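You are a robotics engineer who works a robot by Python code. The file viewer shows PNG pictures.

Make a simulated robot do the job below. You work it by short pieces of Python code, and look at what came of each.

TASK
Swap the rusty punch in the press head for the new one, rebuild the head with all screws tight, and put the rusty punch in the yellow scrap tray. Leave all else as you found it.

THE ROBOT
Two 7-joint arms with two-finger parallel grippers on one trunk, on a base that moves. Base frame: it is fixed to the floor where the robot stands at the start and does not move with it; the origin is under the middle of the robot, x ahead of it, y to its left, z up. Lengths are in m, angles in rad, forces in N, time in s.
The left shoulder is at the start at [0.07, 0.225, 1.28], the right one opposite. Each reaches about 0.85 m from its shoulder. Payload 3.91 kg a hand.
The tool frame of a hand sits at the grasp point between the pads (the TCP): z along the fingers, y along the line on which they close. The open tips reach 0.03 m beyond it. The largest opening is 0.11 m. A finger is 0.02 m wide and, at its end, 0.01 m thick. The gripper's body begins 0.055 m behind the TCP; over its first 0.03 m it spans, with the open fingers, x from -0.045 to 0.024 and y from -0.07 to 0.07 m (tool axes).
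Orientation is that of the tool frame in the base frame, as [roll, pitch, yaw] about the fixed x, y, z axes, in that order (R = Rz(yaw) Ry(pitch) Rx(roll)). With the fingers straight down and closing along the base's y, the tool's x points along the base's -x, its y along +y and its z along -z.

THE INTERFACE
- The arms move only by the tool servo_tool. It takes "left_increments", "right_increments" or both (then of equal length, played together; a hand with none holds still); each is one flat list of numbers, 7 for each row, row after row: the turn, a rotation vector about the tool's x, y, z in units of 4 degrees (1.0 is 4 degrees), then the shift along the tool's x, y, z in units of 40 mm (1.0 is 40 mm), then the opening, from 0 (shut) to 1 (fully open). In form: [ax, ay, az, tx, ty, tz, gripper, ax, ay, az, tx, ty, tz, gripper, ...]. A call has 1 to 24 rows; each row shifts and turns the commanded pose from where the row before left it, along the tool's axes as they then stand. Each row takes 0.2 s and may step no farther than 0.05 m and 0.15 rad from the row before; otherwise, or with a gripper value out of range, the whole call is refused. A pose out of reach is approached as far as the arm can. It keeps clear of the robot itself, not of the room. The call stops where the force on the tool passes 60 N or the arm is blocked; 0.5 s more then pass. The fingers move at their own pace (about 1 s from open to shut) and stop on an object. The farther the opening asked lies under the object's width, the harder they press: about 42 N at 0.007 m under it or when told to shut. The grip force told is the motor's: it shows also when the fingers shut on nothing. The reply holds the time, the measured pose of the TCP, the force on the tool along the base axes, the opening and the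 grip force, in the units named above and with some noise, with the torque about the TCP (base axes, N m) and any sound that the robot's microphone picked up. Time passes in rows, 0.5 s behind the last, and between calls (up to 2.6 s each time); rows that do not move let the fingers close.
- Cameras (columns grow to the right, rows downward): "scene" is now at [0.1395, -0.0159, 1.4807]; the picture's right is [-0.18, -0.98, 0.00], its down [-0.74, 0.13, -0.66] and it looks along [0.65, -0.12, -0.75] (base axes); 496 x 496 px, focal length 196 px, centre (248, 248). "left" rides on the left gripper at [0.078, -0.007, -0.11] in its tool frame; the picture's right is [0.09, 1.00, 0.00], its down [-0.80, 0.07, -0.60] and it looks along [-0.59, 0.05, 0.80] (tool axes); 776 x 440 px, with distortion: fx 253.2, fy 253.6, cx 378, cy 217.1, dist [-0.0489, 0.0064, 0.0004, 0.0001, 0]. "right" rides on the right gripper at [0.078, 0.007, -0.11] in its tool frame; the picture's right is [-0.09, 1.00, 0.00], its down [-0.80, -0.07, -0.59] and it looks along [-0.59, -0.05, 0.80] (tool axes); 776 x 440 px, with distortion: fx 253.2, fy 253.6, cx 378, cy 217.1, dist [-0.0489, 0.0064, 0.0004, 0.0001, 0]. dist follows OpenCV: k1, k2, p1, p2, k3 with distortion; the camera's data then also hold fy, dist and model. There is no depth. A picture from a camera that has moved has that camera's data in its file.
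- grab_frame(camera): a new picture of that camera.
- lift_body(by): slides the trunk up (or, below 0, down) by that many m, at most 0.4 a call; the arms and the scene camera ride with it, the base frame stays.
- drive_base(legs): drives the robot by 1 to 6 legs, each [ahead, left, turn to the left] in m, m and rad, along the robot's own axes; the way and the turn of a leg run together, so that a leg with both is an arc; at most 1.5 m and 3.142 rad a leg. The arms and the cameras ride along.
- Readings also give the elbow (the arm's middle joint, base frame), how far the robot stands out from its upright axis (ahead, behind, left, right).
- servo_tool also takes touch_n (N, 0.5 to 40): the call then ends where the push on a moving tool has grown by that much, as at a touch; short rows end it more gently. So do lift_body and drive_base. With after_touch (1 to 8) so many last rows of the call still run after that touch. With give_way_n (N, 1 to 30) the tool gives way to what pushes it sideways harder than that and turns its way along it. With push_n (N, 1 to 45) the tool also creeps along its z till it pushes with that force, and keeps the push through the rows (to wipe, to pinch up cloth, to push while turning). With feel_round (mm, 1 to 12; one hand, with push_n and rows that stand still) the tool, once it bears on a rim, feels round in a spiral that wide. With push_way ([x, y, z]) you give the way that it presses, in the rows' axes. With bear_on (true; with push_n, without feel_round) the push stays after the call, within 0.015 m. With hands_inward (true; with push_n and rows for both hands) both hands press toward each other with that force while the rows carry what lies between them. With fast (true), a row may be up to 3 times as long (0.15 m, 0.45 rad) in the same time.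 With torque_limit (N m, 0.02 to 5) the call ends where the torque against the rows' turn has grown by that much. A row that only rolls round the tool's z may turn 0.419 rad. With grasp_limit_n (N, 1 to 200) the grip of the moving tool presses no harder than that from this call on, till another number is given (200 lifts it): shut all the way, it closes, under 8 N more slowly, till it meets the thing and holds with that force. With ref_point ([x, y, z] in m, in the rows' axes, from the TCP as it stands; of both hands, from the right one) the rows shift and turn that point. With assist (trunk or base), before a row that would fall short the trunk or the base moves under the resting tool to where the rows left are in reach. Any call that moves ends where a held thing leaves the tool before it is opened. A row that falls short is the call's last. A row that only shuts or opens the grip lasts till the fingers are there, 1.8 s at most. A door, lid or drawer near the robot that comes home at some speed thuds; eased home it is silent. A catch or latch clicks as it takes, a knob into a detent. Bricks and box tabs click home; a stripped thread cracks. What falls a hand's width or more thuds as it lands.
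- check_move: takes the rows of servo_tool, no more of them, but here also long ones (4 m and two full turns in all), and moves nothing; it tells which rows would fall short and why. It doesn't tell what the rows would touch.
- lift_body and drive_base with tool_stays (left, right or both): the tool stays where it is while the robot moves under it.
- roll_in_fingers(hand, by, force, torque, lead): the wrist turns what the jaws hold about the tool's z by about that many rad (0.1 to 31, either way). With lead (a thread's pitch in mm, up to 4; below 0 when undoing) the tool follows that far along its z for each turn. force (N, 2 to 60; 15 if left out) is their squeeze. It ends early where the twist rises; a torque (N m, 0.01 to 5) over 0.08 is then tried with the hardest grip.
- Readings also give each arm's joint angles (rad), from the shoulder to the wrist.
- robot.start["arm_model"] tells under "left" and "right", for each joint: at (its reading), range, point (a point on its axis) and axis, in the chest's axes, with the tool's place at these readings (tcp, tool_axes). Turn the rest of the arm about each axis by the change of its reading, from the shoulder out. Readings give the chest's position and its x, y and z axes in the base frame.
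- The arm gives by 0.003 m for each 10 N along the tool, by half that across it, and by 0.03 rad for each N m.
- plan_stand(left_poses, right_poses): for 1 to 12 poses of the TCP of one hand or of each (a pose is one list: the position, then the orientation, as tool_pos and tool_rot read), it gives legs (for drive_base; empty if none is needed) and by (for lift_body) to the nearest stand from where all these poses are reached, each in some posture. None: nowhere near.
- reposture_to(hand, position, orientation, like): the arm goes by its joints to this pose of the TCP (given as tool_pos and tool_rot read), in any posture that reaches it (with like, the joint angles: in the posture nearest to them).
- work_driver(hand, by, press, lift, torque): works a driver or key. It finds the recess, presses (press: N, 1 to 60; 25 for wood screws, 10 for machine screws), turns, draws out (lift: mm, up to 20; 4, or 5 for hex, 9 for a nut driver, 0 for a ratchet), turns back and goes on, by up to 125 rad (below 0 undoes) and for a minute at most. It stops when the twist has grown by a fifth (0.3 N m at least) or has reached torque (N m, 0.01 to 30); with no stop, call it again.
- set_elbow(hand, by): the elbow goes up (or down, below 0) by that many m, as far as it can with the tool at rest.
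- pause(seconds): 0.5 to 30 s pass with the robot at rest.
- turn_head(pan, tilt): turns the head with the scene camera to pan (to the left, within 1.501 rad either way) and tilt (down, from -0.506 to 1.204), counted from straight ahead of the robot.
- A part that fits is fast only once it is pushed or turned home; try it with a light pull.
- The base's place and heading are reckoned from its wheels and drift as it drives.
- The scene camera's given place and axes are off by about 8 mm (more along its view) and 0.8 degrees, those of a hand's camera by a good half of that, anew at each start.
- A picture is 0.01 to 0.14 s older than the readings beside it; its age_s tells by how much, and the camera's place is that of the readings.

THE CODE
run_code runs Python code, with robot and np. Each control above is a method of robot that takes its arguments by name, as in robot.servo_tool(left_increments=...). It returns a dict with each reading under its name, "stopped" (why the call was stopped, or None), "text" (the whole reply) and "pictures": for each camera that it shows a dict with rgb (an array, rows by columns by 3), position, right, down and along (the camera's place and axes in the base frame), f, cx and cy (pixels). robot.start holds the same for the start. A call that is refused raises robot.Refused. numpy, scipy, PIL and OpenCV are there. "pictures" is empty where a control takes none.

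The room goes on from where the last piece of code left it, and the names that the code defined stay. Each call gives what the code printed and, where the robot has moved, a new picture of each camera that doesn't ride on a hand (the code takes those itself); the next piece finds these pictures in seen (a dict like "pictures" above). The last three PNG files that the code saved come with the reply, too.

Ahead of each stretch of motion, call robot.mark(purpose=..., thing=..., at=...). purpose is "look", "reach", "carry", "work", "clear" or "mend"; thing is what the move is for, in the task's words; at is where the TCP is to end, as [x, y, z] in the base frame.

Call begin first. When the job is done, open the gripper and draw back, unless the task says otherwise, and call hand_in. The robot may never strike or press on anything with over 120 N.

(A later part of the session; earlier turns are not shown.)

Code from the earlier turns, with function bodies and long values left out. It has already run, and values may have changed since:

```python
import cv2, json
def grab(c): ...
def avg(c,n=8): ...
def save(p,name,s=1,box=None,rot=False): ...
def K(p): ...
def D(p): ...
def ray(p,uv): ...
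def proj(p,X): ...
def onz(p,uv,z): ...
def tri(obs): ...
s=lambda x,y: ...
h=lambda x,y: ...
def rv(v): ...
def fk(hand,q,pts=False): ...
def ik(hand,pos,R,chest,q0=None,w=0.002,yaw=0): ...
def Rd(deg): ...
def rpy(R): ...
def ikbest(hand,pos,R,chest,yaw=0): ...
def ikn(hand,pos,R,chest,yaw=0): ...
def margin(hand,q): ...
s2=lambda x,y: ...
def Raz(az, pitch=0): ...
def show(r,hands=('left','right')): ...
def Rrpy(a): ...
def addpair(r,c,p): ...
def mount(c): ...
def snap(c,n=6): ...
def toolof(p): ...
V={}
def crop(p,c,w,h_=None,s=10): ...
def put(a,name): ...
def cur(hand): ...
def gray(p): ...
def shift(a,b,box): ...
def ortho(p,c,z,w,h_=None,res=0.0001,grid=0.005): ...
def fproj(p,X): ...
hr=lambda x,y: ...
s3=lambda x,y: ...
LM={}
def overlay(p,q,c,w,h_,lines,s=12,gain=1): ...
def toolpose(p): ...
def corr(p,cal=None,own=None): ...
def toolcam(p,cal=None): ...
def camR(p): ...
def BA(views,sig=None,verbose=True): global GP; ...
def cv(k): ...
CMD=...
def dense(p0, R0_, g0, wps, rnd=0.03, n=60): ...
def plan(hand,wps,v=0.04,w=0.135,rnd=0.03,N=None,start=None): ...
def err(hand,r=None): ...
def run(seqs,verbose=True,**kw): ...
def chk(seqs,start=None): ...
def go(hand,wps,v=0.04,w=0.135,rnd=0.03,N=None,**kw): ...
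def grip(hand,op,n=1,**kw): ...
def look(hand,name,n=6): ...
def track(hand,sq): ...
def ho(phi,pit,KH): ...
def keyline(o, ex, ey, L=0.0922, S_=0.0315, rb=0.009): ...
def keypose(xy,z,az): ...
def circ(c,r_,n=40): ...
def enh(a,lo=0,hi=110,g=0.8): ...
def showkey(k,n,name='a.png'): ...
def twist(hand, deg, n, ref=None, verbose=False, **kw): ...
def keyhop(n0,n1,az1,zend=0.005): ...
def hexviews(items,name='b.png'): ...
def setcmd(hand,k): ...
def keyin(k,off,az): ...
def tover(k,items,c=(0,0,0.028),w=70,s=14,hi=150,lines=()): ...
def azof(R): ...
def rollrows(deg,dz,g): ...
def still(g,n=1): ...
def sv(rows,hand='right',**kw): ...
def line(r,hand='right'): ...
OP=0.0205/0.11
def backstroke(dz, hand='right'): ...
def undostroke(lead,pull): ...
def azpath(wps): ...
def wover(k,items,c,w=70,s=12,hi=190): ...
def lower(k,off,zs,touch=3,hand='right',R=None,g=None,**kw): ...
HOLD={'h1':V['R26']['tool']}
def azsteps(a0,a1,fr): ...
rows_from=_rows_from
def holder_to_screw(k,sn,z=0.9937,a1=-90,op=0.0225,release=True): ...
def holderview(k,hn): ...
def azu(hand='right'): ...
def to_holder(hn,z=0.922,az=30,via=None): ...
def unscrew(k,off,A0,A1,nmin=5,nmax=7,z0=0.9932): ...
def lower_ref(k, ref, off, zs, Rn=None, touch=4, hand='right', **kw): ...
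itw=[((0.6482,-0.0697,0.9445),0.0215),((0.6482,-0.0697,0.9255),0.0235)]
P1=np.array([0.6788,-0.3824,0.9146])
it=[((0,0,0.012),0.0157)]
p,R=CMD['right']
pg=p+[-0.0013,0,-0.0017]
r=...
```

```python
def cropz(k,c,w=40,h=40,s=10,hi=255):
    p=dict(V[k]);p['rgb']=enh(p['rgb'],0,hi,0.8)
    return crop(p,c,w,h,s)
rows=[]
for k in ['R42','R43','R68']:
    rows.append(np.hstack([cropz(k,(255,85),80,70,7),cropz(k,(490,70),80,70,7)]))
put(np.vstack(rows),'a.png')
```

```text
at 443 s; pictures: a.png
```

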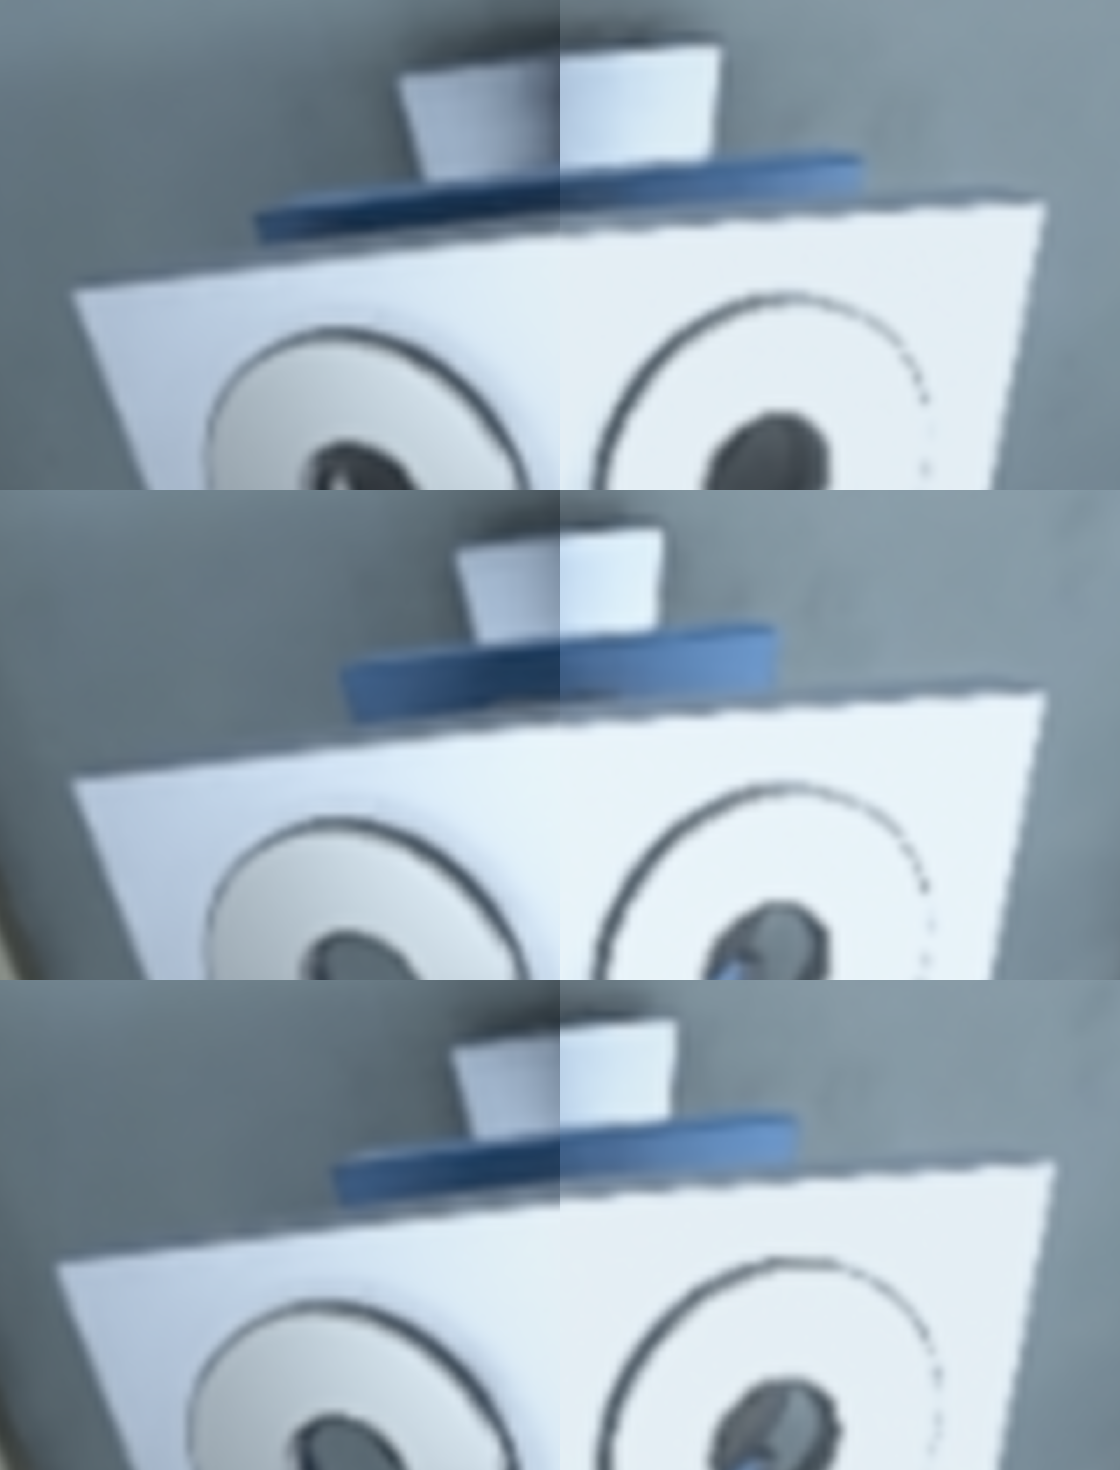

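```python
def px(L,R_): return np.array([215+L[0]/7,50+L[1]/7]),np.array([450+R_[0]/7,35+R_[1]/7])
M_={'R42':[((72,291),(486,203)),((254,215),(304,157)),((398,76),(161,45))],
    'R43':[((72,290),(486,202)),((341,180),(218,137)),((456,60),(103,37))],
    'R68':[((56,285),(496,182)),((332,188),(240,138)),((451,69),(118,38))]}
W=[None]*3;zz=[0.0412,0.9962-0.92,0.9962-0.865]
for k in M_:
    tq=toolcam(V[k]);out=[]
    for i,m in enumerate(M_[k]):
        a,b=px(*m);z=zz[i];A,B=onz(tq,a,z),onz(tq,b,z)
        if W[i] is None: W[i]=np.linalg.norm(A-B)
        o=np.array(tq['position']);f=W[i]/np.linalg.norm(A-B);A=o+(A-o)*f;B=o+(B-o)*f
        print(k,i,'w %.4f'%W[i],'mid',np.round((A+B)/2*1e3,1),'yaw %.2f'%np.degrees(np.arctan2(A[0]-B[0],B[1]-A[1])))
    print(V[k]['tool'][1][2])
rows=[]
for k in ['R43','R68']:
    rows.append(np.hstack([cropz(k,(300,230),50,50,10),cropz(k,(378,190),70,50,10),cropz(k,(465,222),50,50,10)]))
put(np.vstack(rows),'a.png')
```

```text
R42 0 w 0.1603 mid [58.   0.4 41.2] yaw 0.44
R42 1 w 0.1590 mid [58.5  0.3 76.2] yaw 0.39
R42 2 w 0.1649 mid [ 65.8   0.6 131.2] yaw 0.50
[-0.0033 -0.0024 -1.    ]
R43 0 w 0.1603 mid [58.1  0.4 41.2] yaw 0.45
R43 1 w 0.1590 mid [58.6  0.2 99.3] yaw 0.36
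R43 2 w 0.1649 mid [ 66.    0.3 153.9] yaw 0.39
[-0.0039 -0.0003 -1.    ]
R68 0 w 0.1603 mid [59.2  0.2 39.7] yaw 0.16
R68 1 w 0.1590 mid [58.5  0.9 94.8] yaw 0.21
R68 2 w 0.1649 mid [ 65.6   0.9 149.4] yaw 0.15
[ 0.0012  0.0002 -1.    ]
at 443 s; pictures: a.png
```

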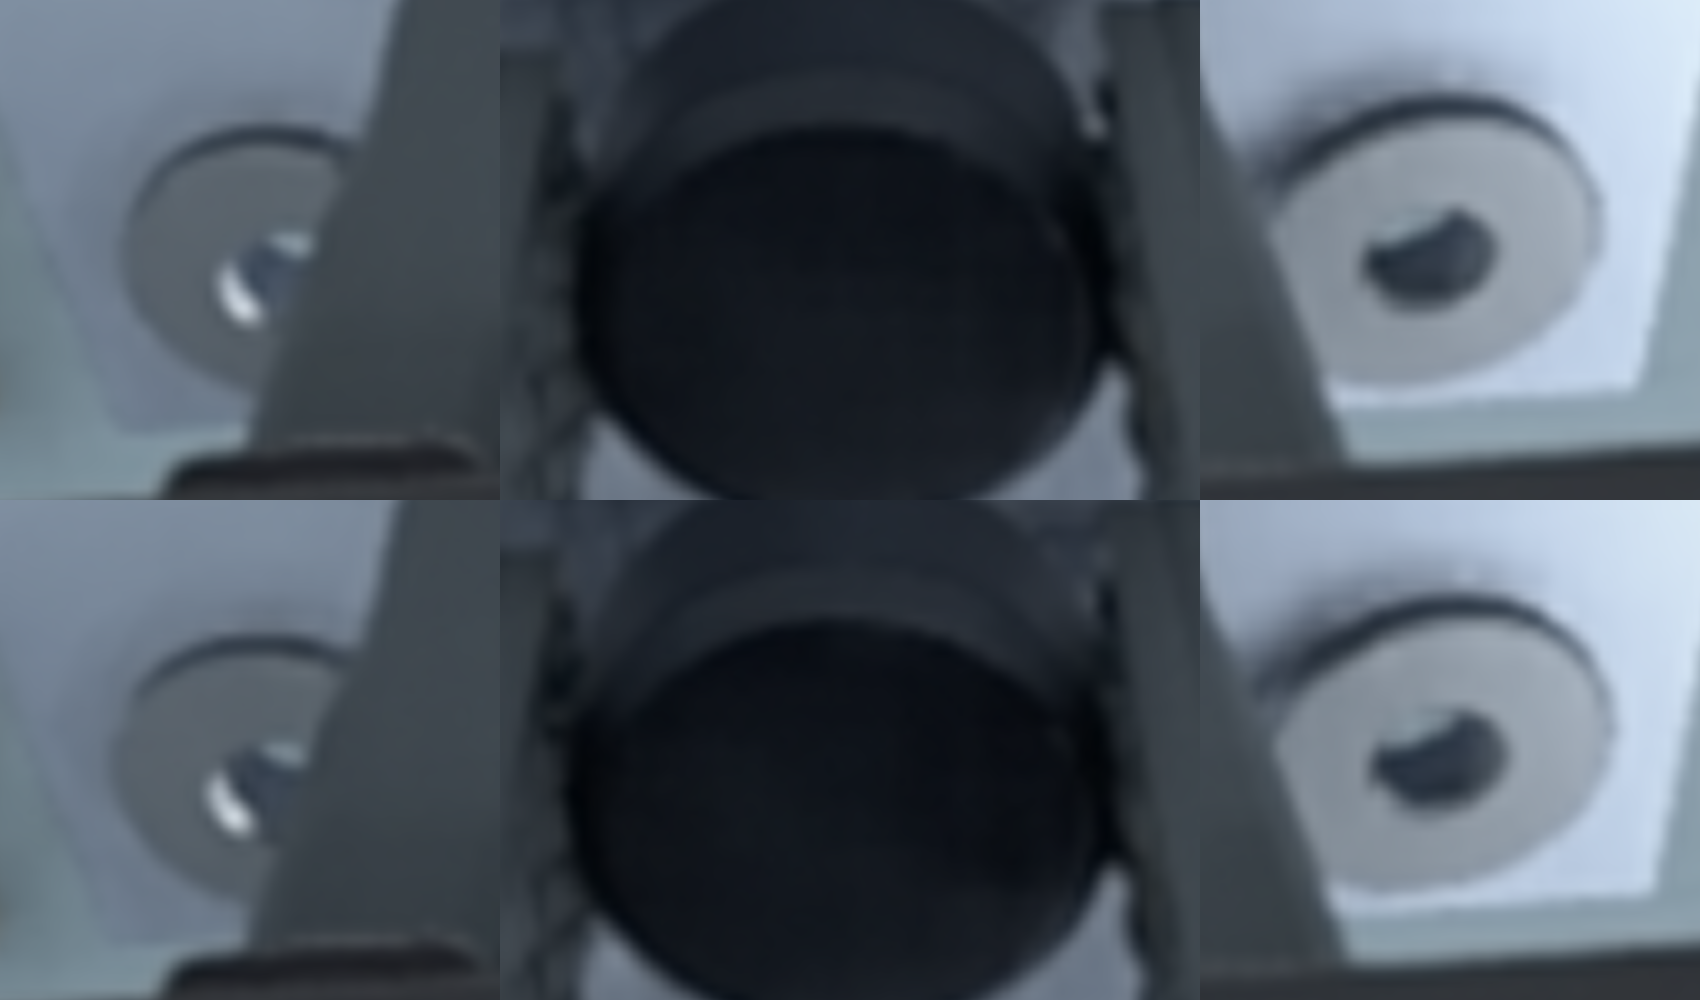

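```python
robot.mark(purpose='carry',thing='top plate onto the posts',at=[0.6471,-0.070,0.9947])
setcmd('right','R68');R=CMD['right'][1]
r=lower('R68',(-0.0010,0.0007),[1.013,1.011,1.009,1.007,1.0055,1.004,1.0025,1.001,0.9995,0.998,0.9965,0.995,0.994,0.993,0.992,0.991],touch=5,R=Raz(azof(R)))
look('right','R69',10);print(V['R69']['tool'][0])
rows=[]
for k in ['R42','R69']:
    rows.append(np.hstack([cropz(k,(255,100),80,100,7),cropz(k,(490,85),80,100,7)]))
put(np.vstack(rows),'a.png')
```

```text
t 446.4 az -2 [0.6489, -0.0697, 0.9945] F [0.4, 0.9, -7.4] T [-0.01, 0.0, 0.0] op 0.0311 41.7 stopped in row 16 (right hand): the force on the tool changed by as much as was asked; the []
[ 0.6483 -0.0699  0.9946]
at 446 s; pictures: scene, a.png
```

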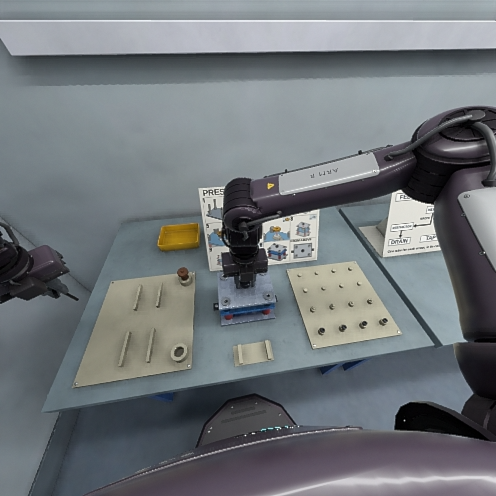

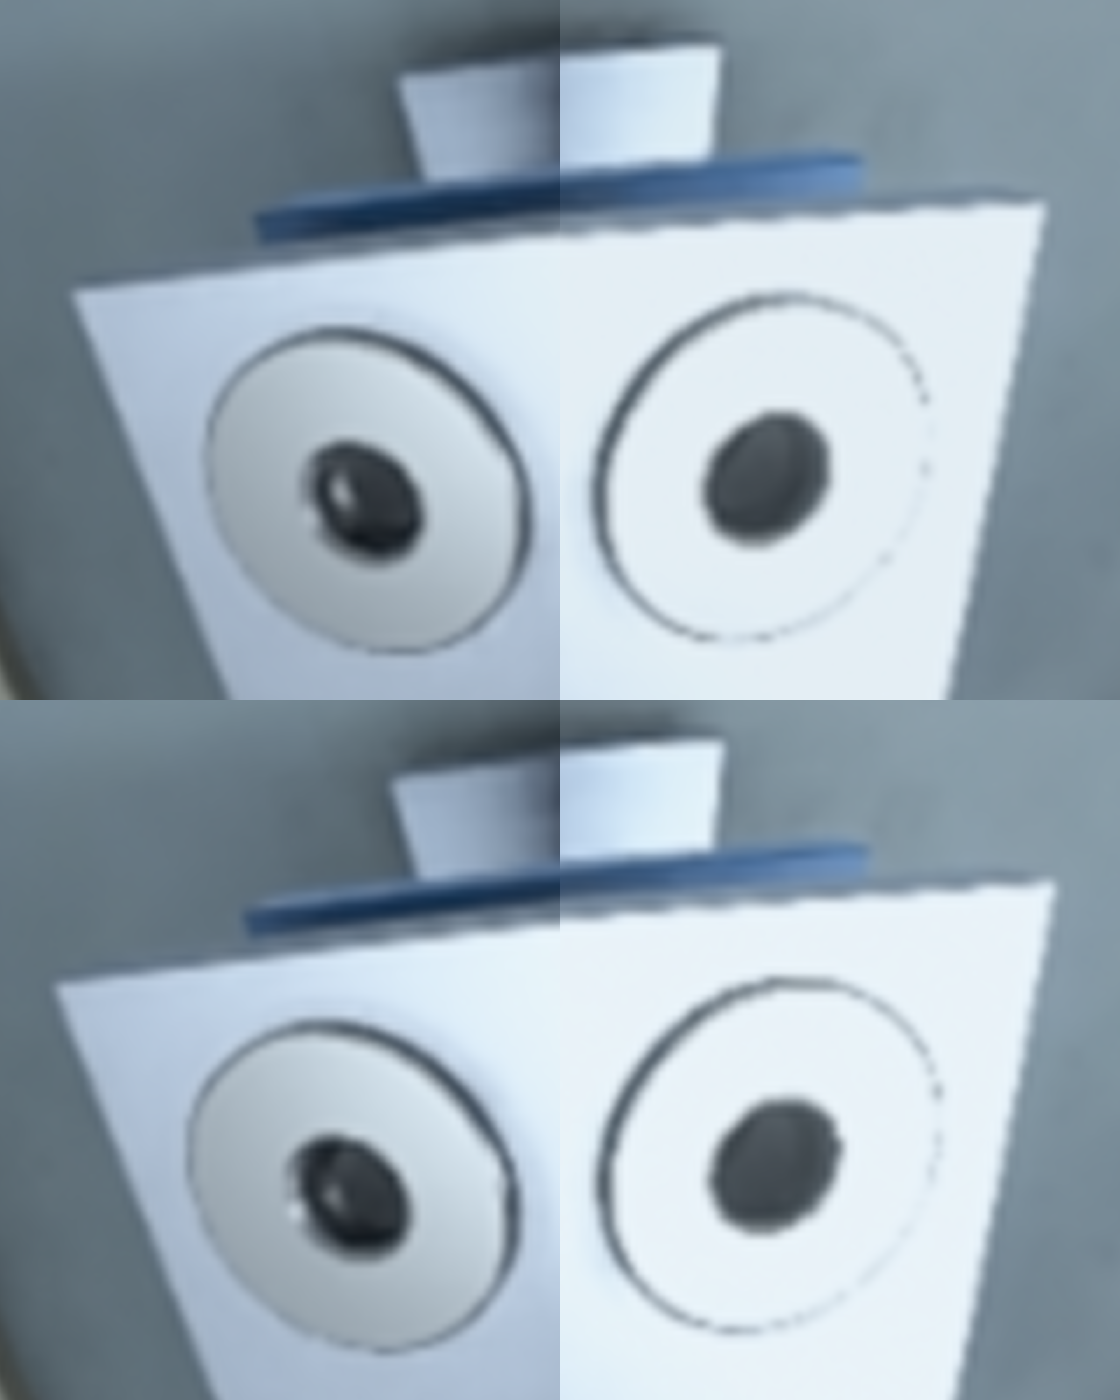

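```python
M_['R69']=[((55,285),(496,182)),((245,212),(311,145)),((391,79),(166,40))]
def platerel(k):
    tq=toolcam(V[k]);out=[]
    for i,m in enumerate(M_[k]):
        a,b=px(*m);z=zz[i];A,B=onz(tq,a,z),onz(tq,b,z)
        o=np.array(tq['position']);f=W[i]/np.linalg.norm(A-B);A=o+(A-o)*f;B=o+(B-o)*f
        print(k,i,'w %.4f'%W[i],'mid',np.round((A+B)/2*1e3,1),'yaw %.2f'%np.degrees(np.arctan2(A[0]-B[0],B[1]-A[1])))
platerel('R42');platerel('R69')
```

```text
R42 0 w 0.1603 mid [58.   0.4 41.2] yaw 0.44
R42 1 w 0.1590 mid [58.5  0.3 76.2] yaw 0.39
R42 2 w 0.1649 mid [ 65.8   0.6 131.2] yaw 0.50
R69 0 w 0.1603 mid [59.2  0.1 39.7] yaw 0.16
R69 1 w 0.1590 mid [59.3  0.3 74.7] yaw 0.18
R69 2 w 0.1649 mid [ 66.    0.4 129.1] yaw 0.27
at 446 s; pictures: none, as the robot has not moved
```

```python
setcmd('right','R69');p,R=CMD['right'];R=Raz(azof(R))
robot.mark(purpose='clear',thing='top plate',at=[0.640,-0.08,1.035])
r=run({'right':[(p+[0,0,-0.0012],R,0.0),(p+[0,0,-0.0015],R,0.0),(p+[0,0,-0.0015],R,0.046/0.11)]},verbose=False);line(r)
r=grip('right',0.046,verbose=False);line(r)
r=go('right',[(p+[0,0,0.025],R,0.046),([0.640,-0.08,1.035],Raz(0),0.046)],rnd=0.012)
look('right','R70',12);save(V['R70'],'a.png',2,box=(150,20,620,280))
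for k in V:
    if k[0]=='R' and 19<=int(k[1:3].strip('_'))<=41:
        t,R=V[k]['tool'];print(k,np.round(t,4),round(azof(R),1),V[k]['r']['right_opening'],V[k]['r']['right_force'])
print(HOLD)
```

```text
t 448.3 az -2 [0.6476, -0.071, 0.9925] F [0.0, 0.6, 0.1] T [0.0, 0.01, -0.03] op 0.0463 0.0  []
t 448.7 az -2 [0.6477, -0.0707, 0.9928] F [0.0, 0.6, -0.2] T [-0.01, 0.02, -0.01] op 0.0463 0.1  []
3 rows: every row is in reach
t 449.8 stopped: None | right joints allow a turn about the tool's z of: [3.142, -3.142]
  right p [0.6398, -0.0807, 1.0345] rpy [3.141, -0.005, 0.0] F [-0.3, 0.4, -0.1] T [0.0, 0.02, 0.02] op 0.0463 g 0.1 q [ 1.96  0.43 -1.95  1.87 -1.26  0.26 -0.15]
   err mm/mrad [-0.2 -0.7 -0.5] [-0.6 -5.  -0. ]
R19 [ 0.6031 -0.1271  0.9922] 0.3 0.0202 [0.8, -0.9, 0.3]
R20 [ 0.6039 -0.1276  0.9943] -0.2 0.0216 [-0.2, -0.2, -0.1]
R21 [ 0.6043 -0.1281  0.9949] -160.1 0.0208 [0.3, 0.6, 0.3]
R22 [ 0.6038 -0.1286  0.9946] 144.9 0.0118 [-0.2, -0.1, -0.2]
R23 [ 0.6038 -0.1286  0.9947] 144.9 0.0118 [-0.4, -0.8, -6.2]
R24_0 [ 0.6033 -0.1288  0.9972] 145.1 0.0117 [-1.9, 1.0, -5.0]
R24_1 [ 0.6046 -0.1288  0.9981] 145.1 0.0125 [-0.3, -0.4, -4.9]
R24_2 [ 0.6036 -0.1283  1.0002] 145.0 0.0122 [0.4, 0.5, 0.3]
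R25 [ 0.5095 -0.2738  0.9256] 29.8 0.0122 [0.3, 0.6, -0.5]
R26 [ 0.5102 -0.2743  0.9057] 29.8 0.0122 [-0.1, -0.2, -0.5]
R27 [ 0.6862 -0.1309  0.9944] -89.9 0.0223 [0.5, -0.2, -0.2]
R28 [ 0.6876 -0.1305  1.0007] 154.1 0.0108 [1.2, 2.6, -1.2]
R29 [ 0.6878 -0.1305  1.0004] 154.4 0.0108 [1.5, 3.2, -4.8]
R30 [ 0.6873 -0.1318  1.0033] 154.2 0.0122 [0.4, 0.2, -1.3]
R31 [ 0.5074 -0.3397  0.9216] 29.7 0.0122 [0.2, 0.4, -0.1]
R32 [ 0.5053 -0.3398  0.9067] 29.8 0.0122 [0.4, 0.5, 0.1]
R33 [ 0.6085 -0.0082  0.9938] -89.8 0.0221 [0.6, 0.5, 0.3]
R34 [ 0.6094 -0.0084  1.0039] -175.2 0.0105 [-0.2, 0.5, 0.0]
R35 [ 0.5042 -0.4051  0.9207] 39.9 0.0105 [0.8, -0.1, -0.1]
R36 [ 0.5053 -0.406   0.907 ] 40.0 0.0105 [0.3, 0.0, 0.1]
R37 [ 0.6912 -0.0103  0.9919] -90.1 0.0228 [-0.3, -1.2, 1.7]
R38 [ 0.6941 -0.0116  1.0016] 174.0 0.0122 [0.3, 0.1, -1.2]
R39 [ 0.5046 -0.4731  0.9195] 20.2 0.0122 [-0.6, 0.9, 0.1]
R40 [ 0.5011 -0.4722  0.9058] 20.3 0.0122 [0.3, 0.6, 0.1]
R41 [ 0.6494 -0.0684  0.9958] -2.3 0.0503 [0.6, 0.8, -0.8]
{'h1': (array([ 0.5102, -0.2743,  0.9057]), array([[ 0.8676,  0.4973, -0.0012],
       [ 0.4973, -0.8676,  0.0005],
       [-0.0008, -0.001 , -1.    ]])), 'h2': (array([ 0.5053, -0.3398,  0.9067]), array([[ 0.8682,  0.4963, -0.0009],
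       [ 0.4963, -0.8682, -0.0008],
       [-0.0012,  0.0003, -1.    ]])), 'h3': (array([ 0.5053, -0.406 ,  0.907 ]), array([[ 0.766 ,  0.6428,  0.0014],
       [ 0.6428, -0.766 ,  0.0037],
       [ 0.0035, -0.002 , -1.    ]])), 'h4': (array([ 0.5011, -0.4722,  0.9058]), array([[ 0.938 ,  0.3466, -0.0009],
       [ 0.3466, -0.938 ,  0.0033],
       [ 0.0003, -0.0035, -1.    ]]))}
at 450 s; pictures: scene, a.png
```

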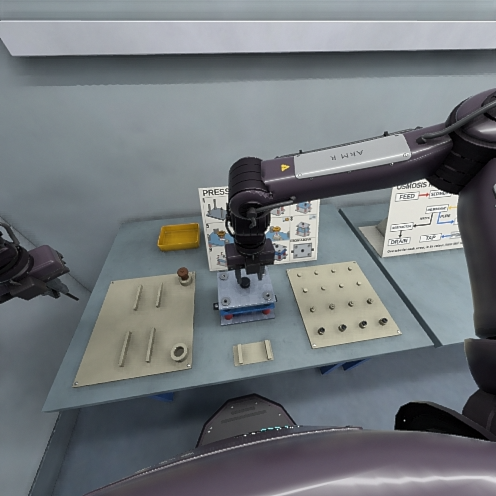

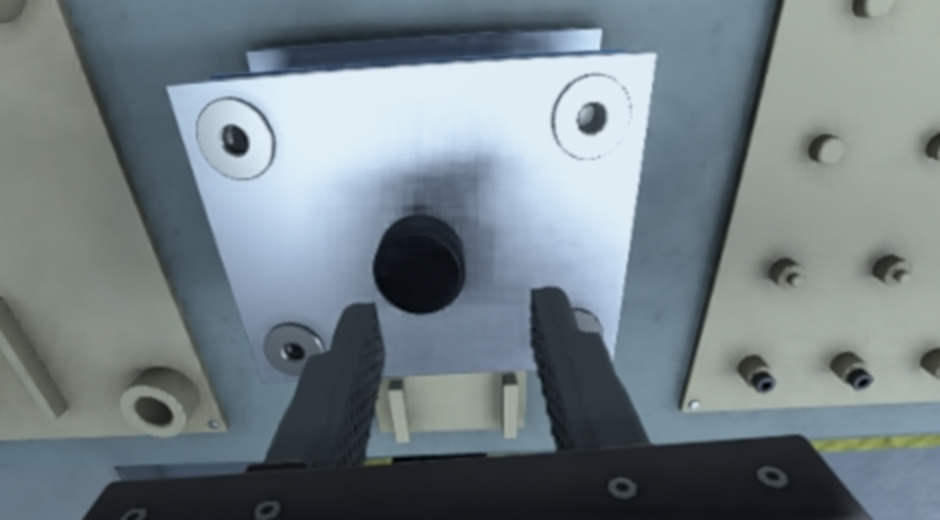

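```python
def oview(k,c,z,w=0.034,res=0.0001,hi=255,marks=()):
    im=ortho(corr(V[k]),c,z,w,res=res,grid=0).astype(np.float32)
    im=enh(im,0,hi,0.8).astype(np.uint8).copy();n=im.shape[0]
    for r_ in marks: cv2.circle(im,(n//2,n//2),int(r_/res),(255,0,0),1,cv2.LINE_AA)
    return im
r1=[oview('R70',LM[n],0.9585,marks=(0.0045,0.0125)) for n in ['sFL','sFR','sNL']]+[oview('R69',LM['sNR'],0.9585,marks=(0.0045,0.0125))]
r2=[oview('R62',LM[n],0.954,marks=(0.003,0.008)) for n in ['sFL','sFR','sNL','sNR']]
r3=[oview('R66',LM[n],0.954,marks=(0.003,0.008)) for n in ['sFL','sFR']]+[oview('R61',LM['sNL'],0.954,marks=(0.003,0.008)),oview('R51',LM['sNL'],0.954,marks=(0.003,0.008))]
put(np.vstack([np.hstack(r1),np.hstack(r2),np.hstack(r3)]),'a.png')
ims=[]
for k,n in [('R24_2','sNR'),('R30','sFR'),('R34','sNL'),('R38','sFL')]:
    t,R=V[k]['tool']
    ims.append(tover(k,[((0,0,0.025),0.006),((0,0,t[2]-0.9585),0.0125)],c=(0,0,0.035),w=56,s=12,hi=200))
put(np.vstack([np.hstack(ims[:2]),np.hstack(ims[2:])]),'b.png')
```

```text
at 450 s; pictures: a.png, b.png
```

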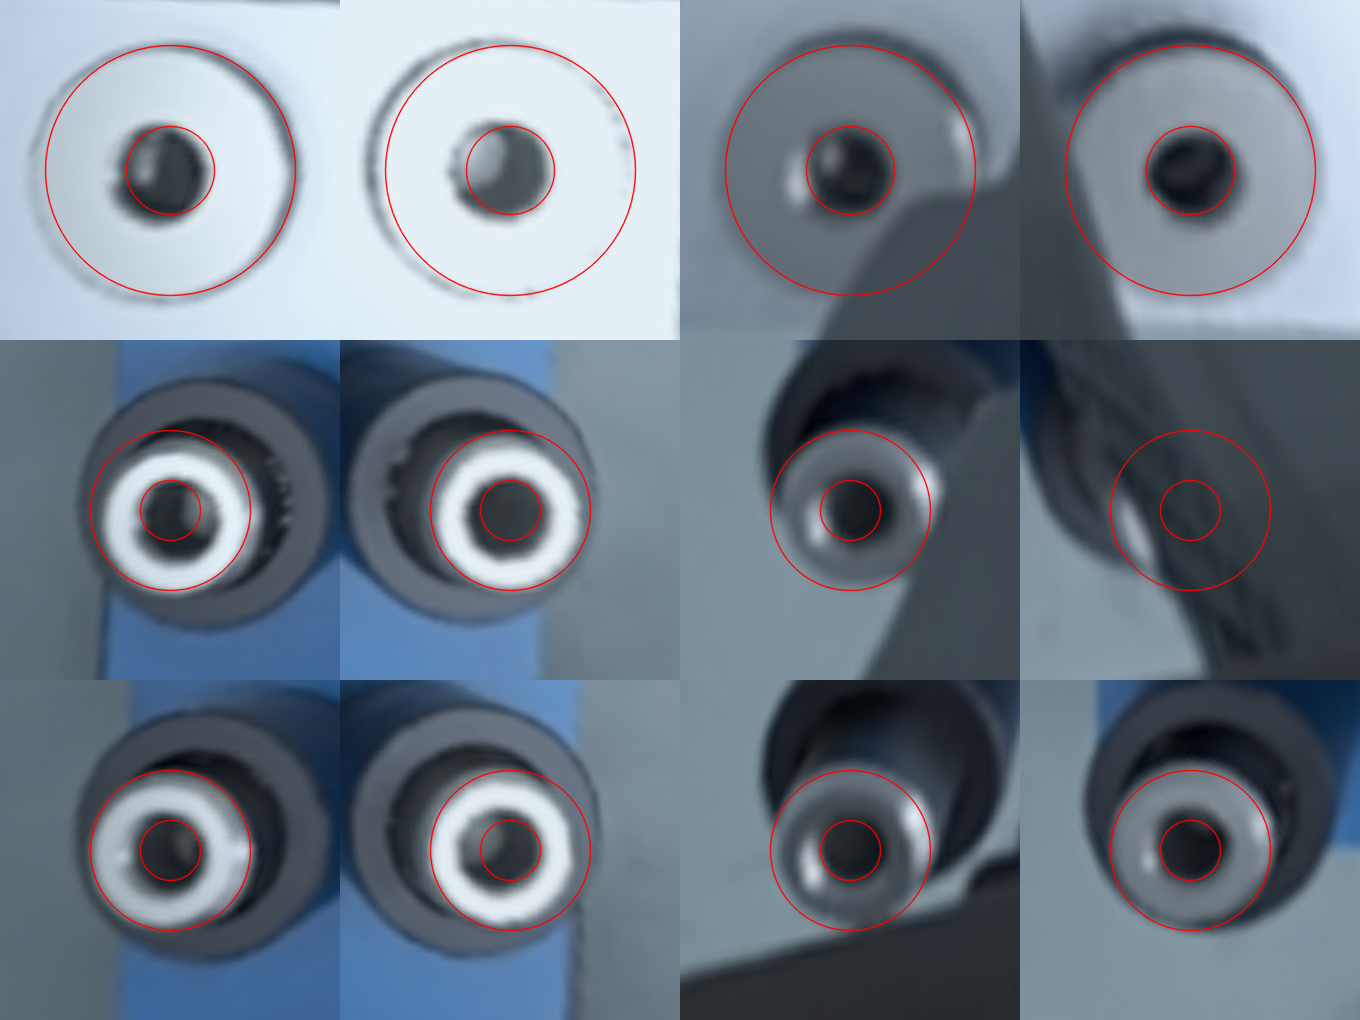

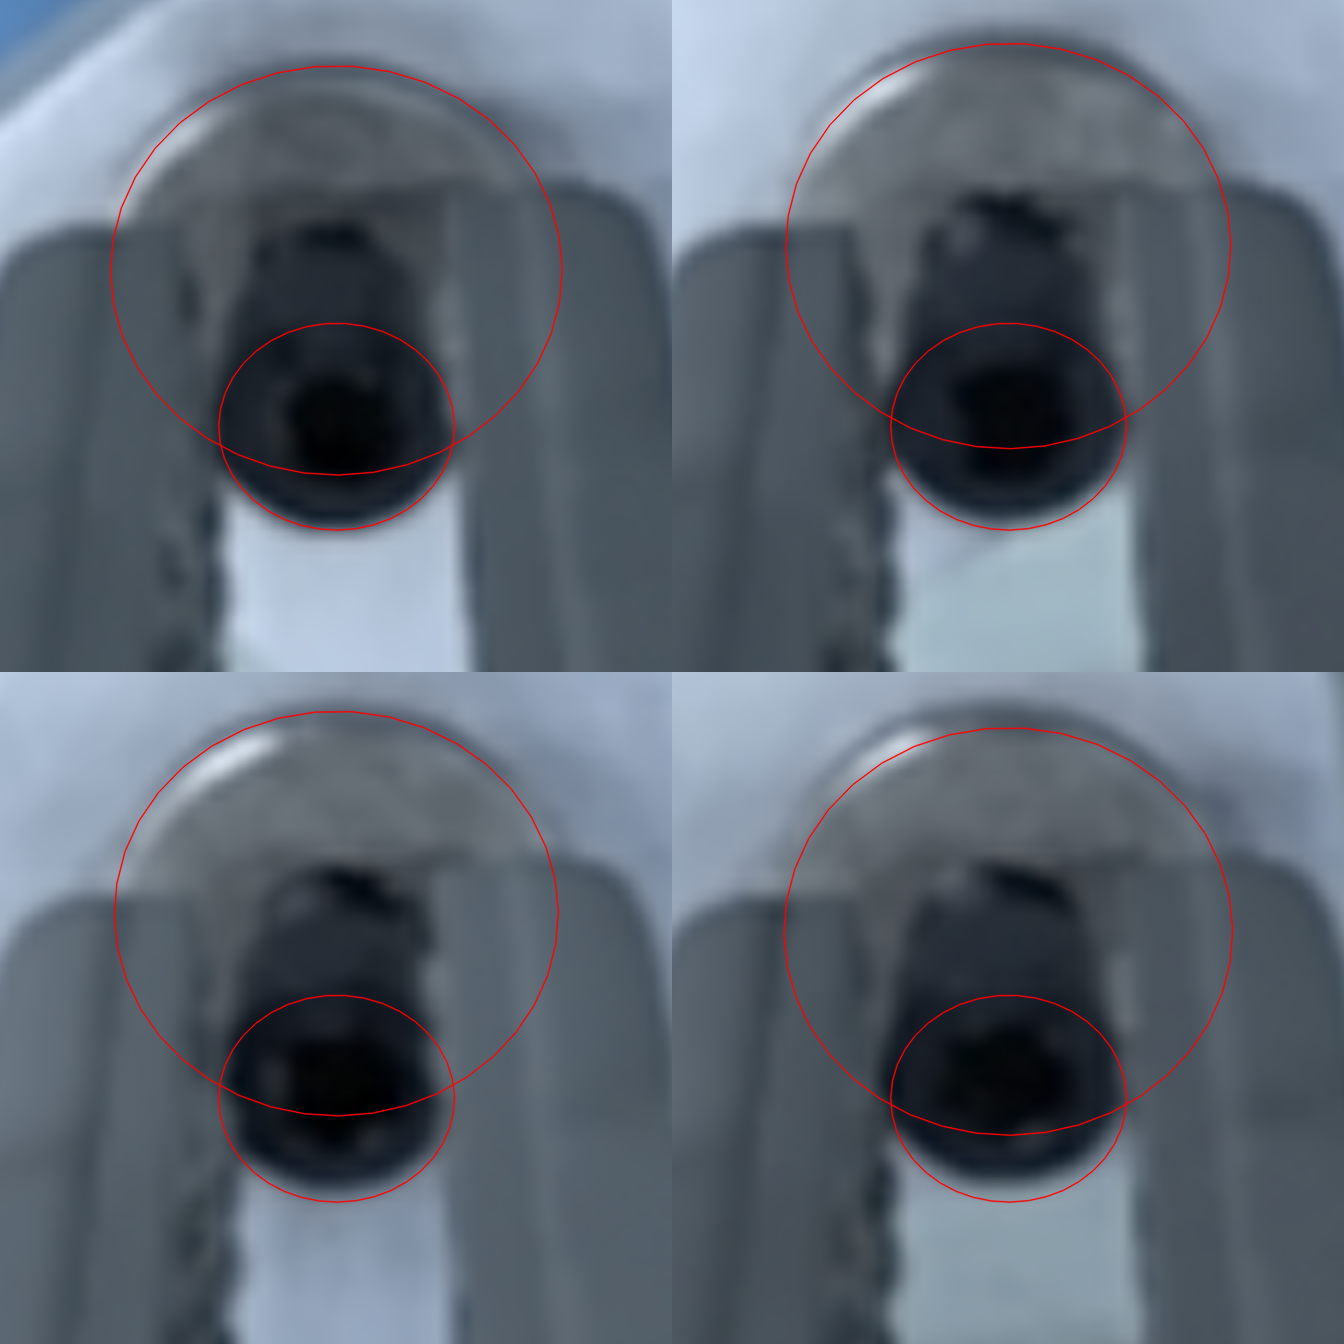

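```python
H=LM['h1'];ph=np.array([0.5099,-0.2744,0.9050])
robot.mark(purpose='reach',thing='screw',at=ph.tolist())
r=go('right',[([0.56,-0.20,1.03],Raz(15),0.03),([ph[0],ph[1],0.97],Raz(28),0.0215),([ph[0],ph[1],0.925],Raz(30),0.0215),(ph,Raz(30),0.0215)],rnd=[0.04,0.03,0.01])
def hv(k,kref=None):
    look('right',k,12);t,R=V[k]['tool'];print(t)
    it=[((0,0,0.025),0.006)]
    ims=[tover(kk,it,c=(0,0,0.03),s=12,w=56,hi=200) for kk in ([kref] if kref else [])+[k]]
    put(np.hstack(ims),'a.png')
hv('R71','R26')
```

```text
10 rows: every row is in reach
t 452.8 stopped: None | right joints allow a turn about the tool's z of: [4.014, -1.92]
  right p [0.512, -0.2745, 0.9041] rpy [-3.138, 0.0, 0.528] F [0.5, 0.2, 0.2] T [0.02, 0.0, 0.0] op 0.0223 g 0.1 q [ 1.74  1.21 -2.21  2.27 -1.15 -0.26 -1.11]
   err mm/mrad [ 2.1 -0.1 -0.9] [3.1 1.8 4.4]
[ 0.5115 -0.2746  0.9038]
at 453 s; pictures: scene, a.png
```

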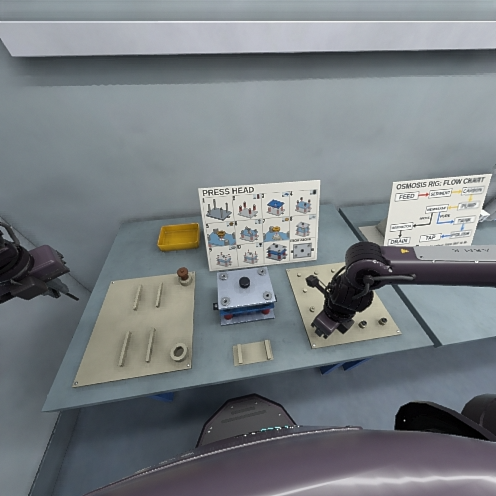

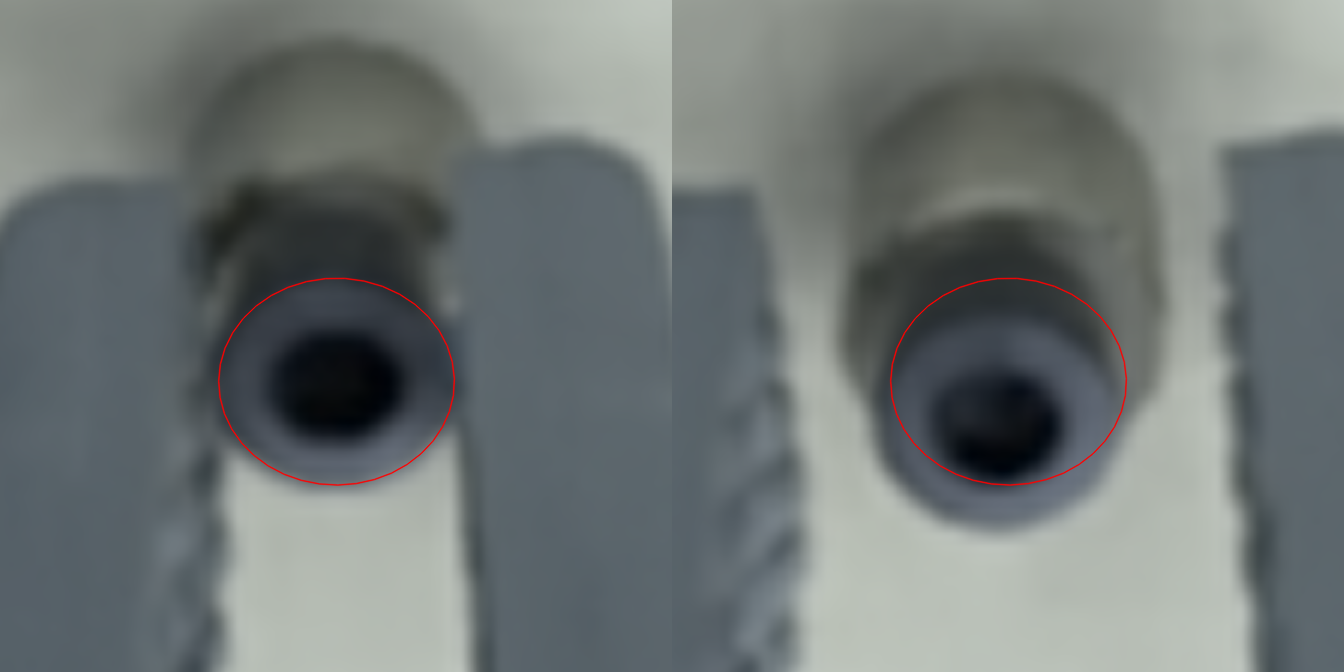

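```python
def pick_screw(k,off,z=None):
    setcmd('right',k);p,R=CMD['right'];R=Raz(azof(R));q=p+R@np.array(off)
    r=run({'right':[(q,R,OP),(q,R,OP),(q,R,0.0)]},grasp_limit_n=20,verbose=False);line(r)
    if r['right_gripper_force']<15: r=grip('right',0,verbose=False);line(r)
    return 0.010<r['right_opening']<0.0135
def to_screw(sn,a1,z=1.008,via=None):
    p,R=CMD['right'];a0=azof(R);S_=LM[sn]
    mid=np.array([p[0]+(S_[0]-p[0])*0.35,min(p[1]+(S_[1]-p[1])*0.35,-0.23),1.02])
    A=lambda f:Raz(a0+(a1-a0)*f)
    wps=[(p+[0,0,0.035],A(0.03)),(mid,A(0.45))]+([(via,A(0.75))] if via is not None else [])+[([S_[0],S_[1],1.035],A(0.94)),([S_[0],S_[1],z],A(1))]
    robot.mark(purpose='carry',thing='screw to its hole',at=[S_[0],S_[1],0.997])
    return go('right',wps,rnd=[0.012]+[0.04]*(len(wps)-3)+[0.015],w=0.145)
def sview(k,zh=0.024,ref=None):
    look('right',k,12);t,R=V[k]['tool'];print(np.round(t,4),round(azof(R),1))
    a=tover(k,[((0,0,zh),0.006),((0,0,zh+0.02),0.003),((0,0,t[2]-0.9585),0.0125),((0,0,t[2]-0.9585),0.0045)],c=(0,0,0.04),w=60,s=14,hi=200)
    b=tover(k,[],c=(0,0,0.04),w=60,s=14,hi=200)
    put(np.hstack([a,b]),'a.png')
assert pick_screw('R71',(-0.0012,-0.0006,-0.0006))
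r=to_screw('sNR',150)
sview('R72')
```

```text
t 455.1 az 30 [0.5078, -0.2735, 0.903] F [-0.1, -0.9, -1.0] T [-0.02, -0.02, -0.03] op 0.0124 16.4  []
17 rows: every row is in reach
t 459.0 stopped: None | right joints allow a turn about the tool's z of: [5.76, -0.349]
  right p [0.6005, -0.1269, 1.0077] rpy [-3.141, 0.005, 2.62] F [-0.9, 0.5, -0.5] T [-0.01, -0.02, 0.0] op 0.0123 g 20.7 q [ 2.02  0.57 -2.08  2.08 -1.17  0.19 -2.74]
   err mm/mrad [-3.1  1.  -0.3] [-3. -4.  2.]
[ 0.6006 -0.1272  1.0083] 150.1
at 459 s; pictures: scene, a.png
```

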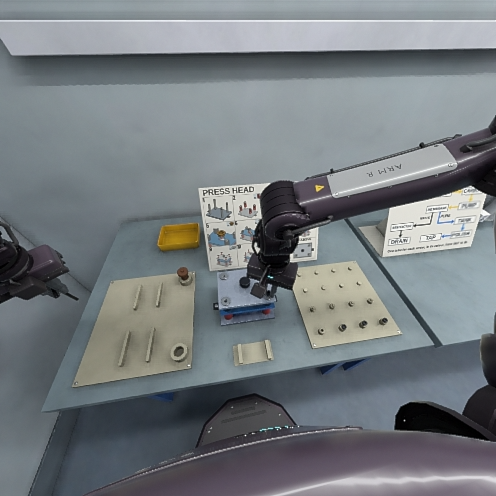

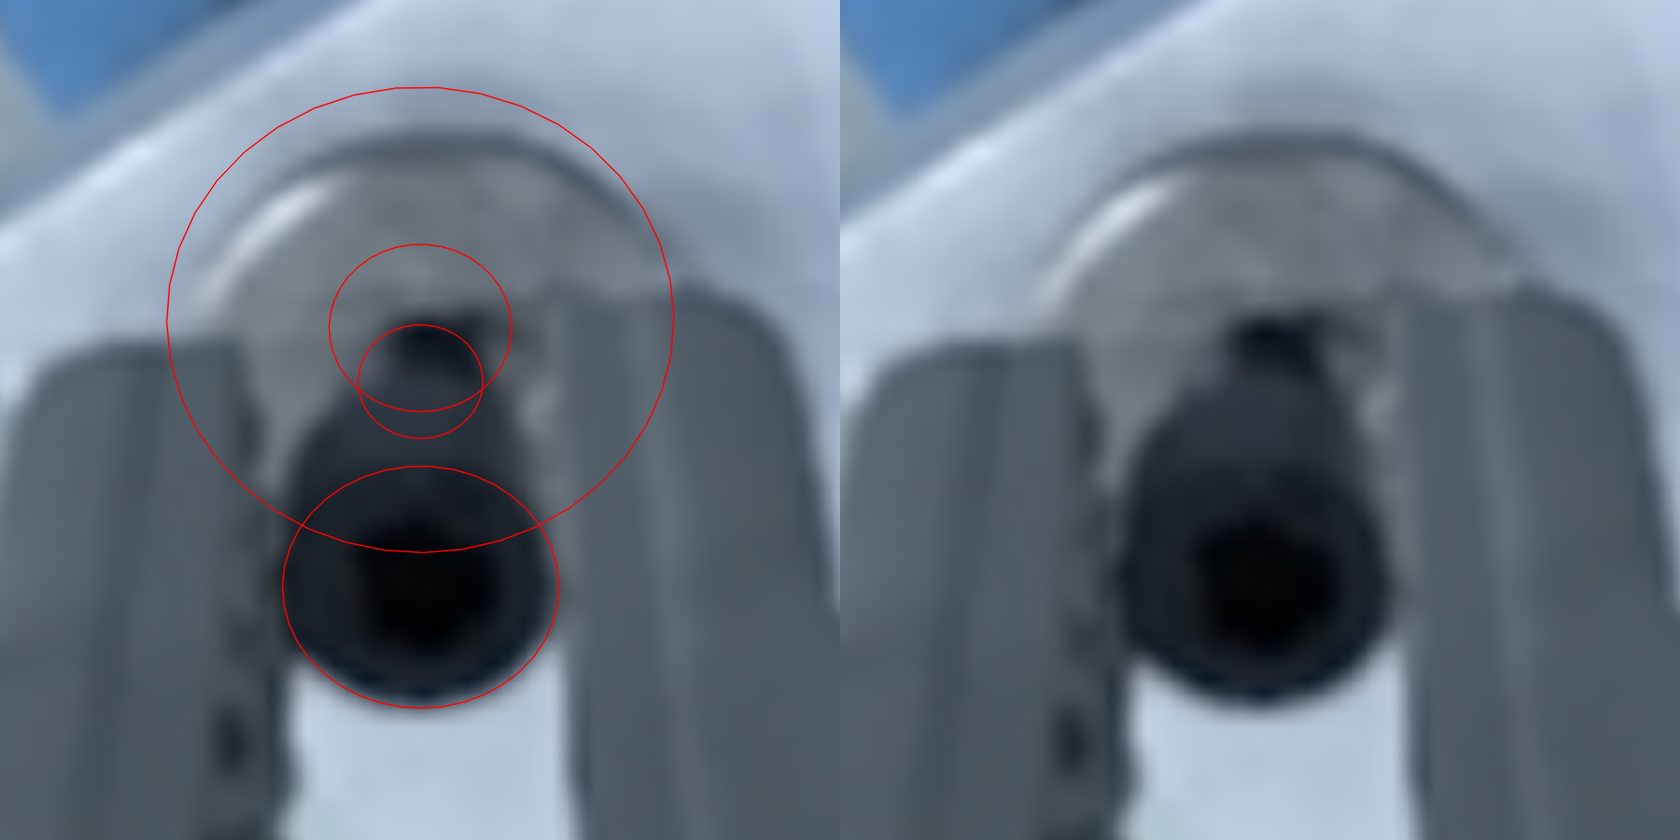

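```python
robot.mark(purpose='carry',thing='screw into its hole',at=[0.6036,-0.1279,0.996])
r=lower('R72',(-0.0030,0.0009),[1.007,1.006,1.0045,1.003,1.0015,1.000,0.999,0.998,0.997,0.996,0.995,0.994,0.993,0.992],touch=3)
sview('R73')
```

```text
t 461.4 az 150 [0.6044, -0.128, 0.9978] F [-0.9, -0.6, 1.0] T [0.0, 0.02, 0.05] op 0.0123 20.3 stopped in row 9 (right hand): the force on the tool changed by as much as was asked; the  []
[ 0.605  -0.1287  0.9979] 150.0
at 461 s; pictures: scene, a.png
```

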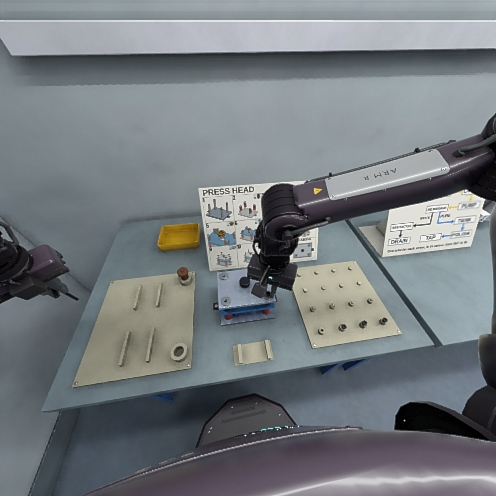

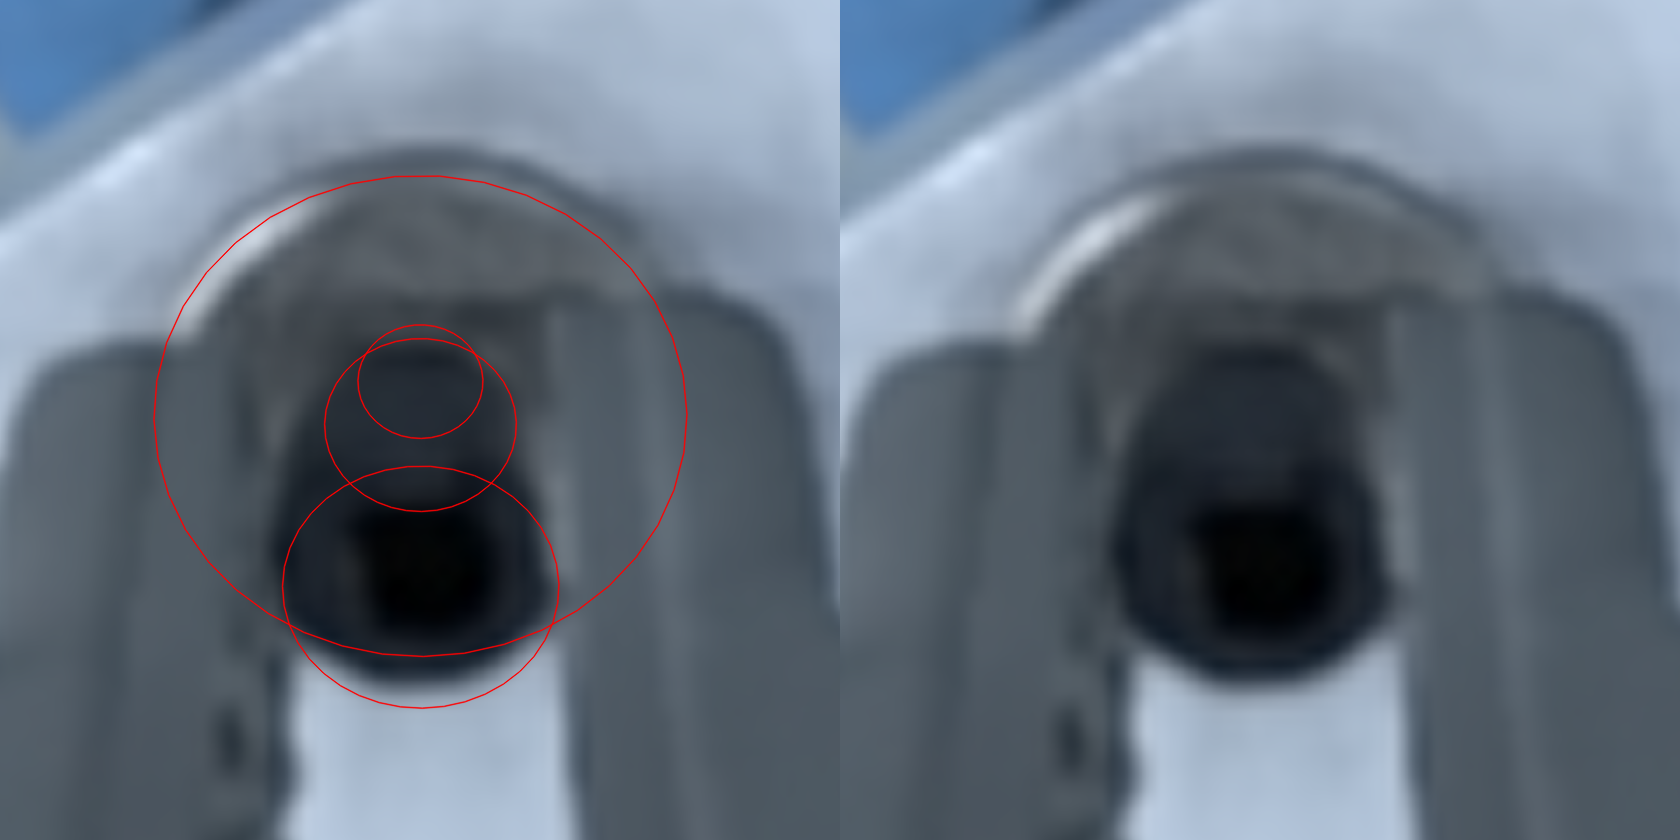

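```python
PITCH=0.00125
setcmd('right','R73');p,R=CMD['right'];a=azof(R)
robot.mark(purpose='work',thing='screw',at=[0.6036,-0.1279,0.9935])
rows=rows_from(p,R,[(p+R@[0.0008,0,0.0005],Raz(a),0)])+rollrows(-325,-PITCH*325/360,0)
r=sv(rows,torque_limit=0.12);line(r)
if not r['stopped']:
    r=sv([0,0,0,0,0,-0.002/0.04,0]+still(0,3));line(r)
sview('R74')
```

```text
t 463.7 az -3 [0.6023, -0.1266, 0.9968] F [-0.7, -0.3, 0.5] T [-0.04, 0.0, -0.01] op 0.0123 20.5 stopped in row 9 (right hand): the torque grew by the amount asked; the commanded pose is  []
[ 0.6025 -0.1272  0.9968] -2.9
at 464 s; pictures: scene, a.png
```

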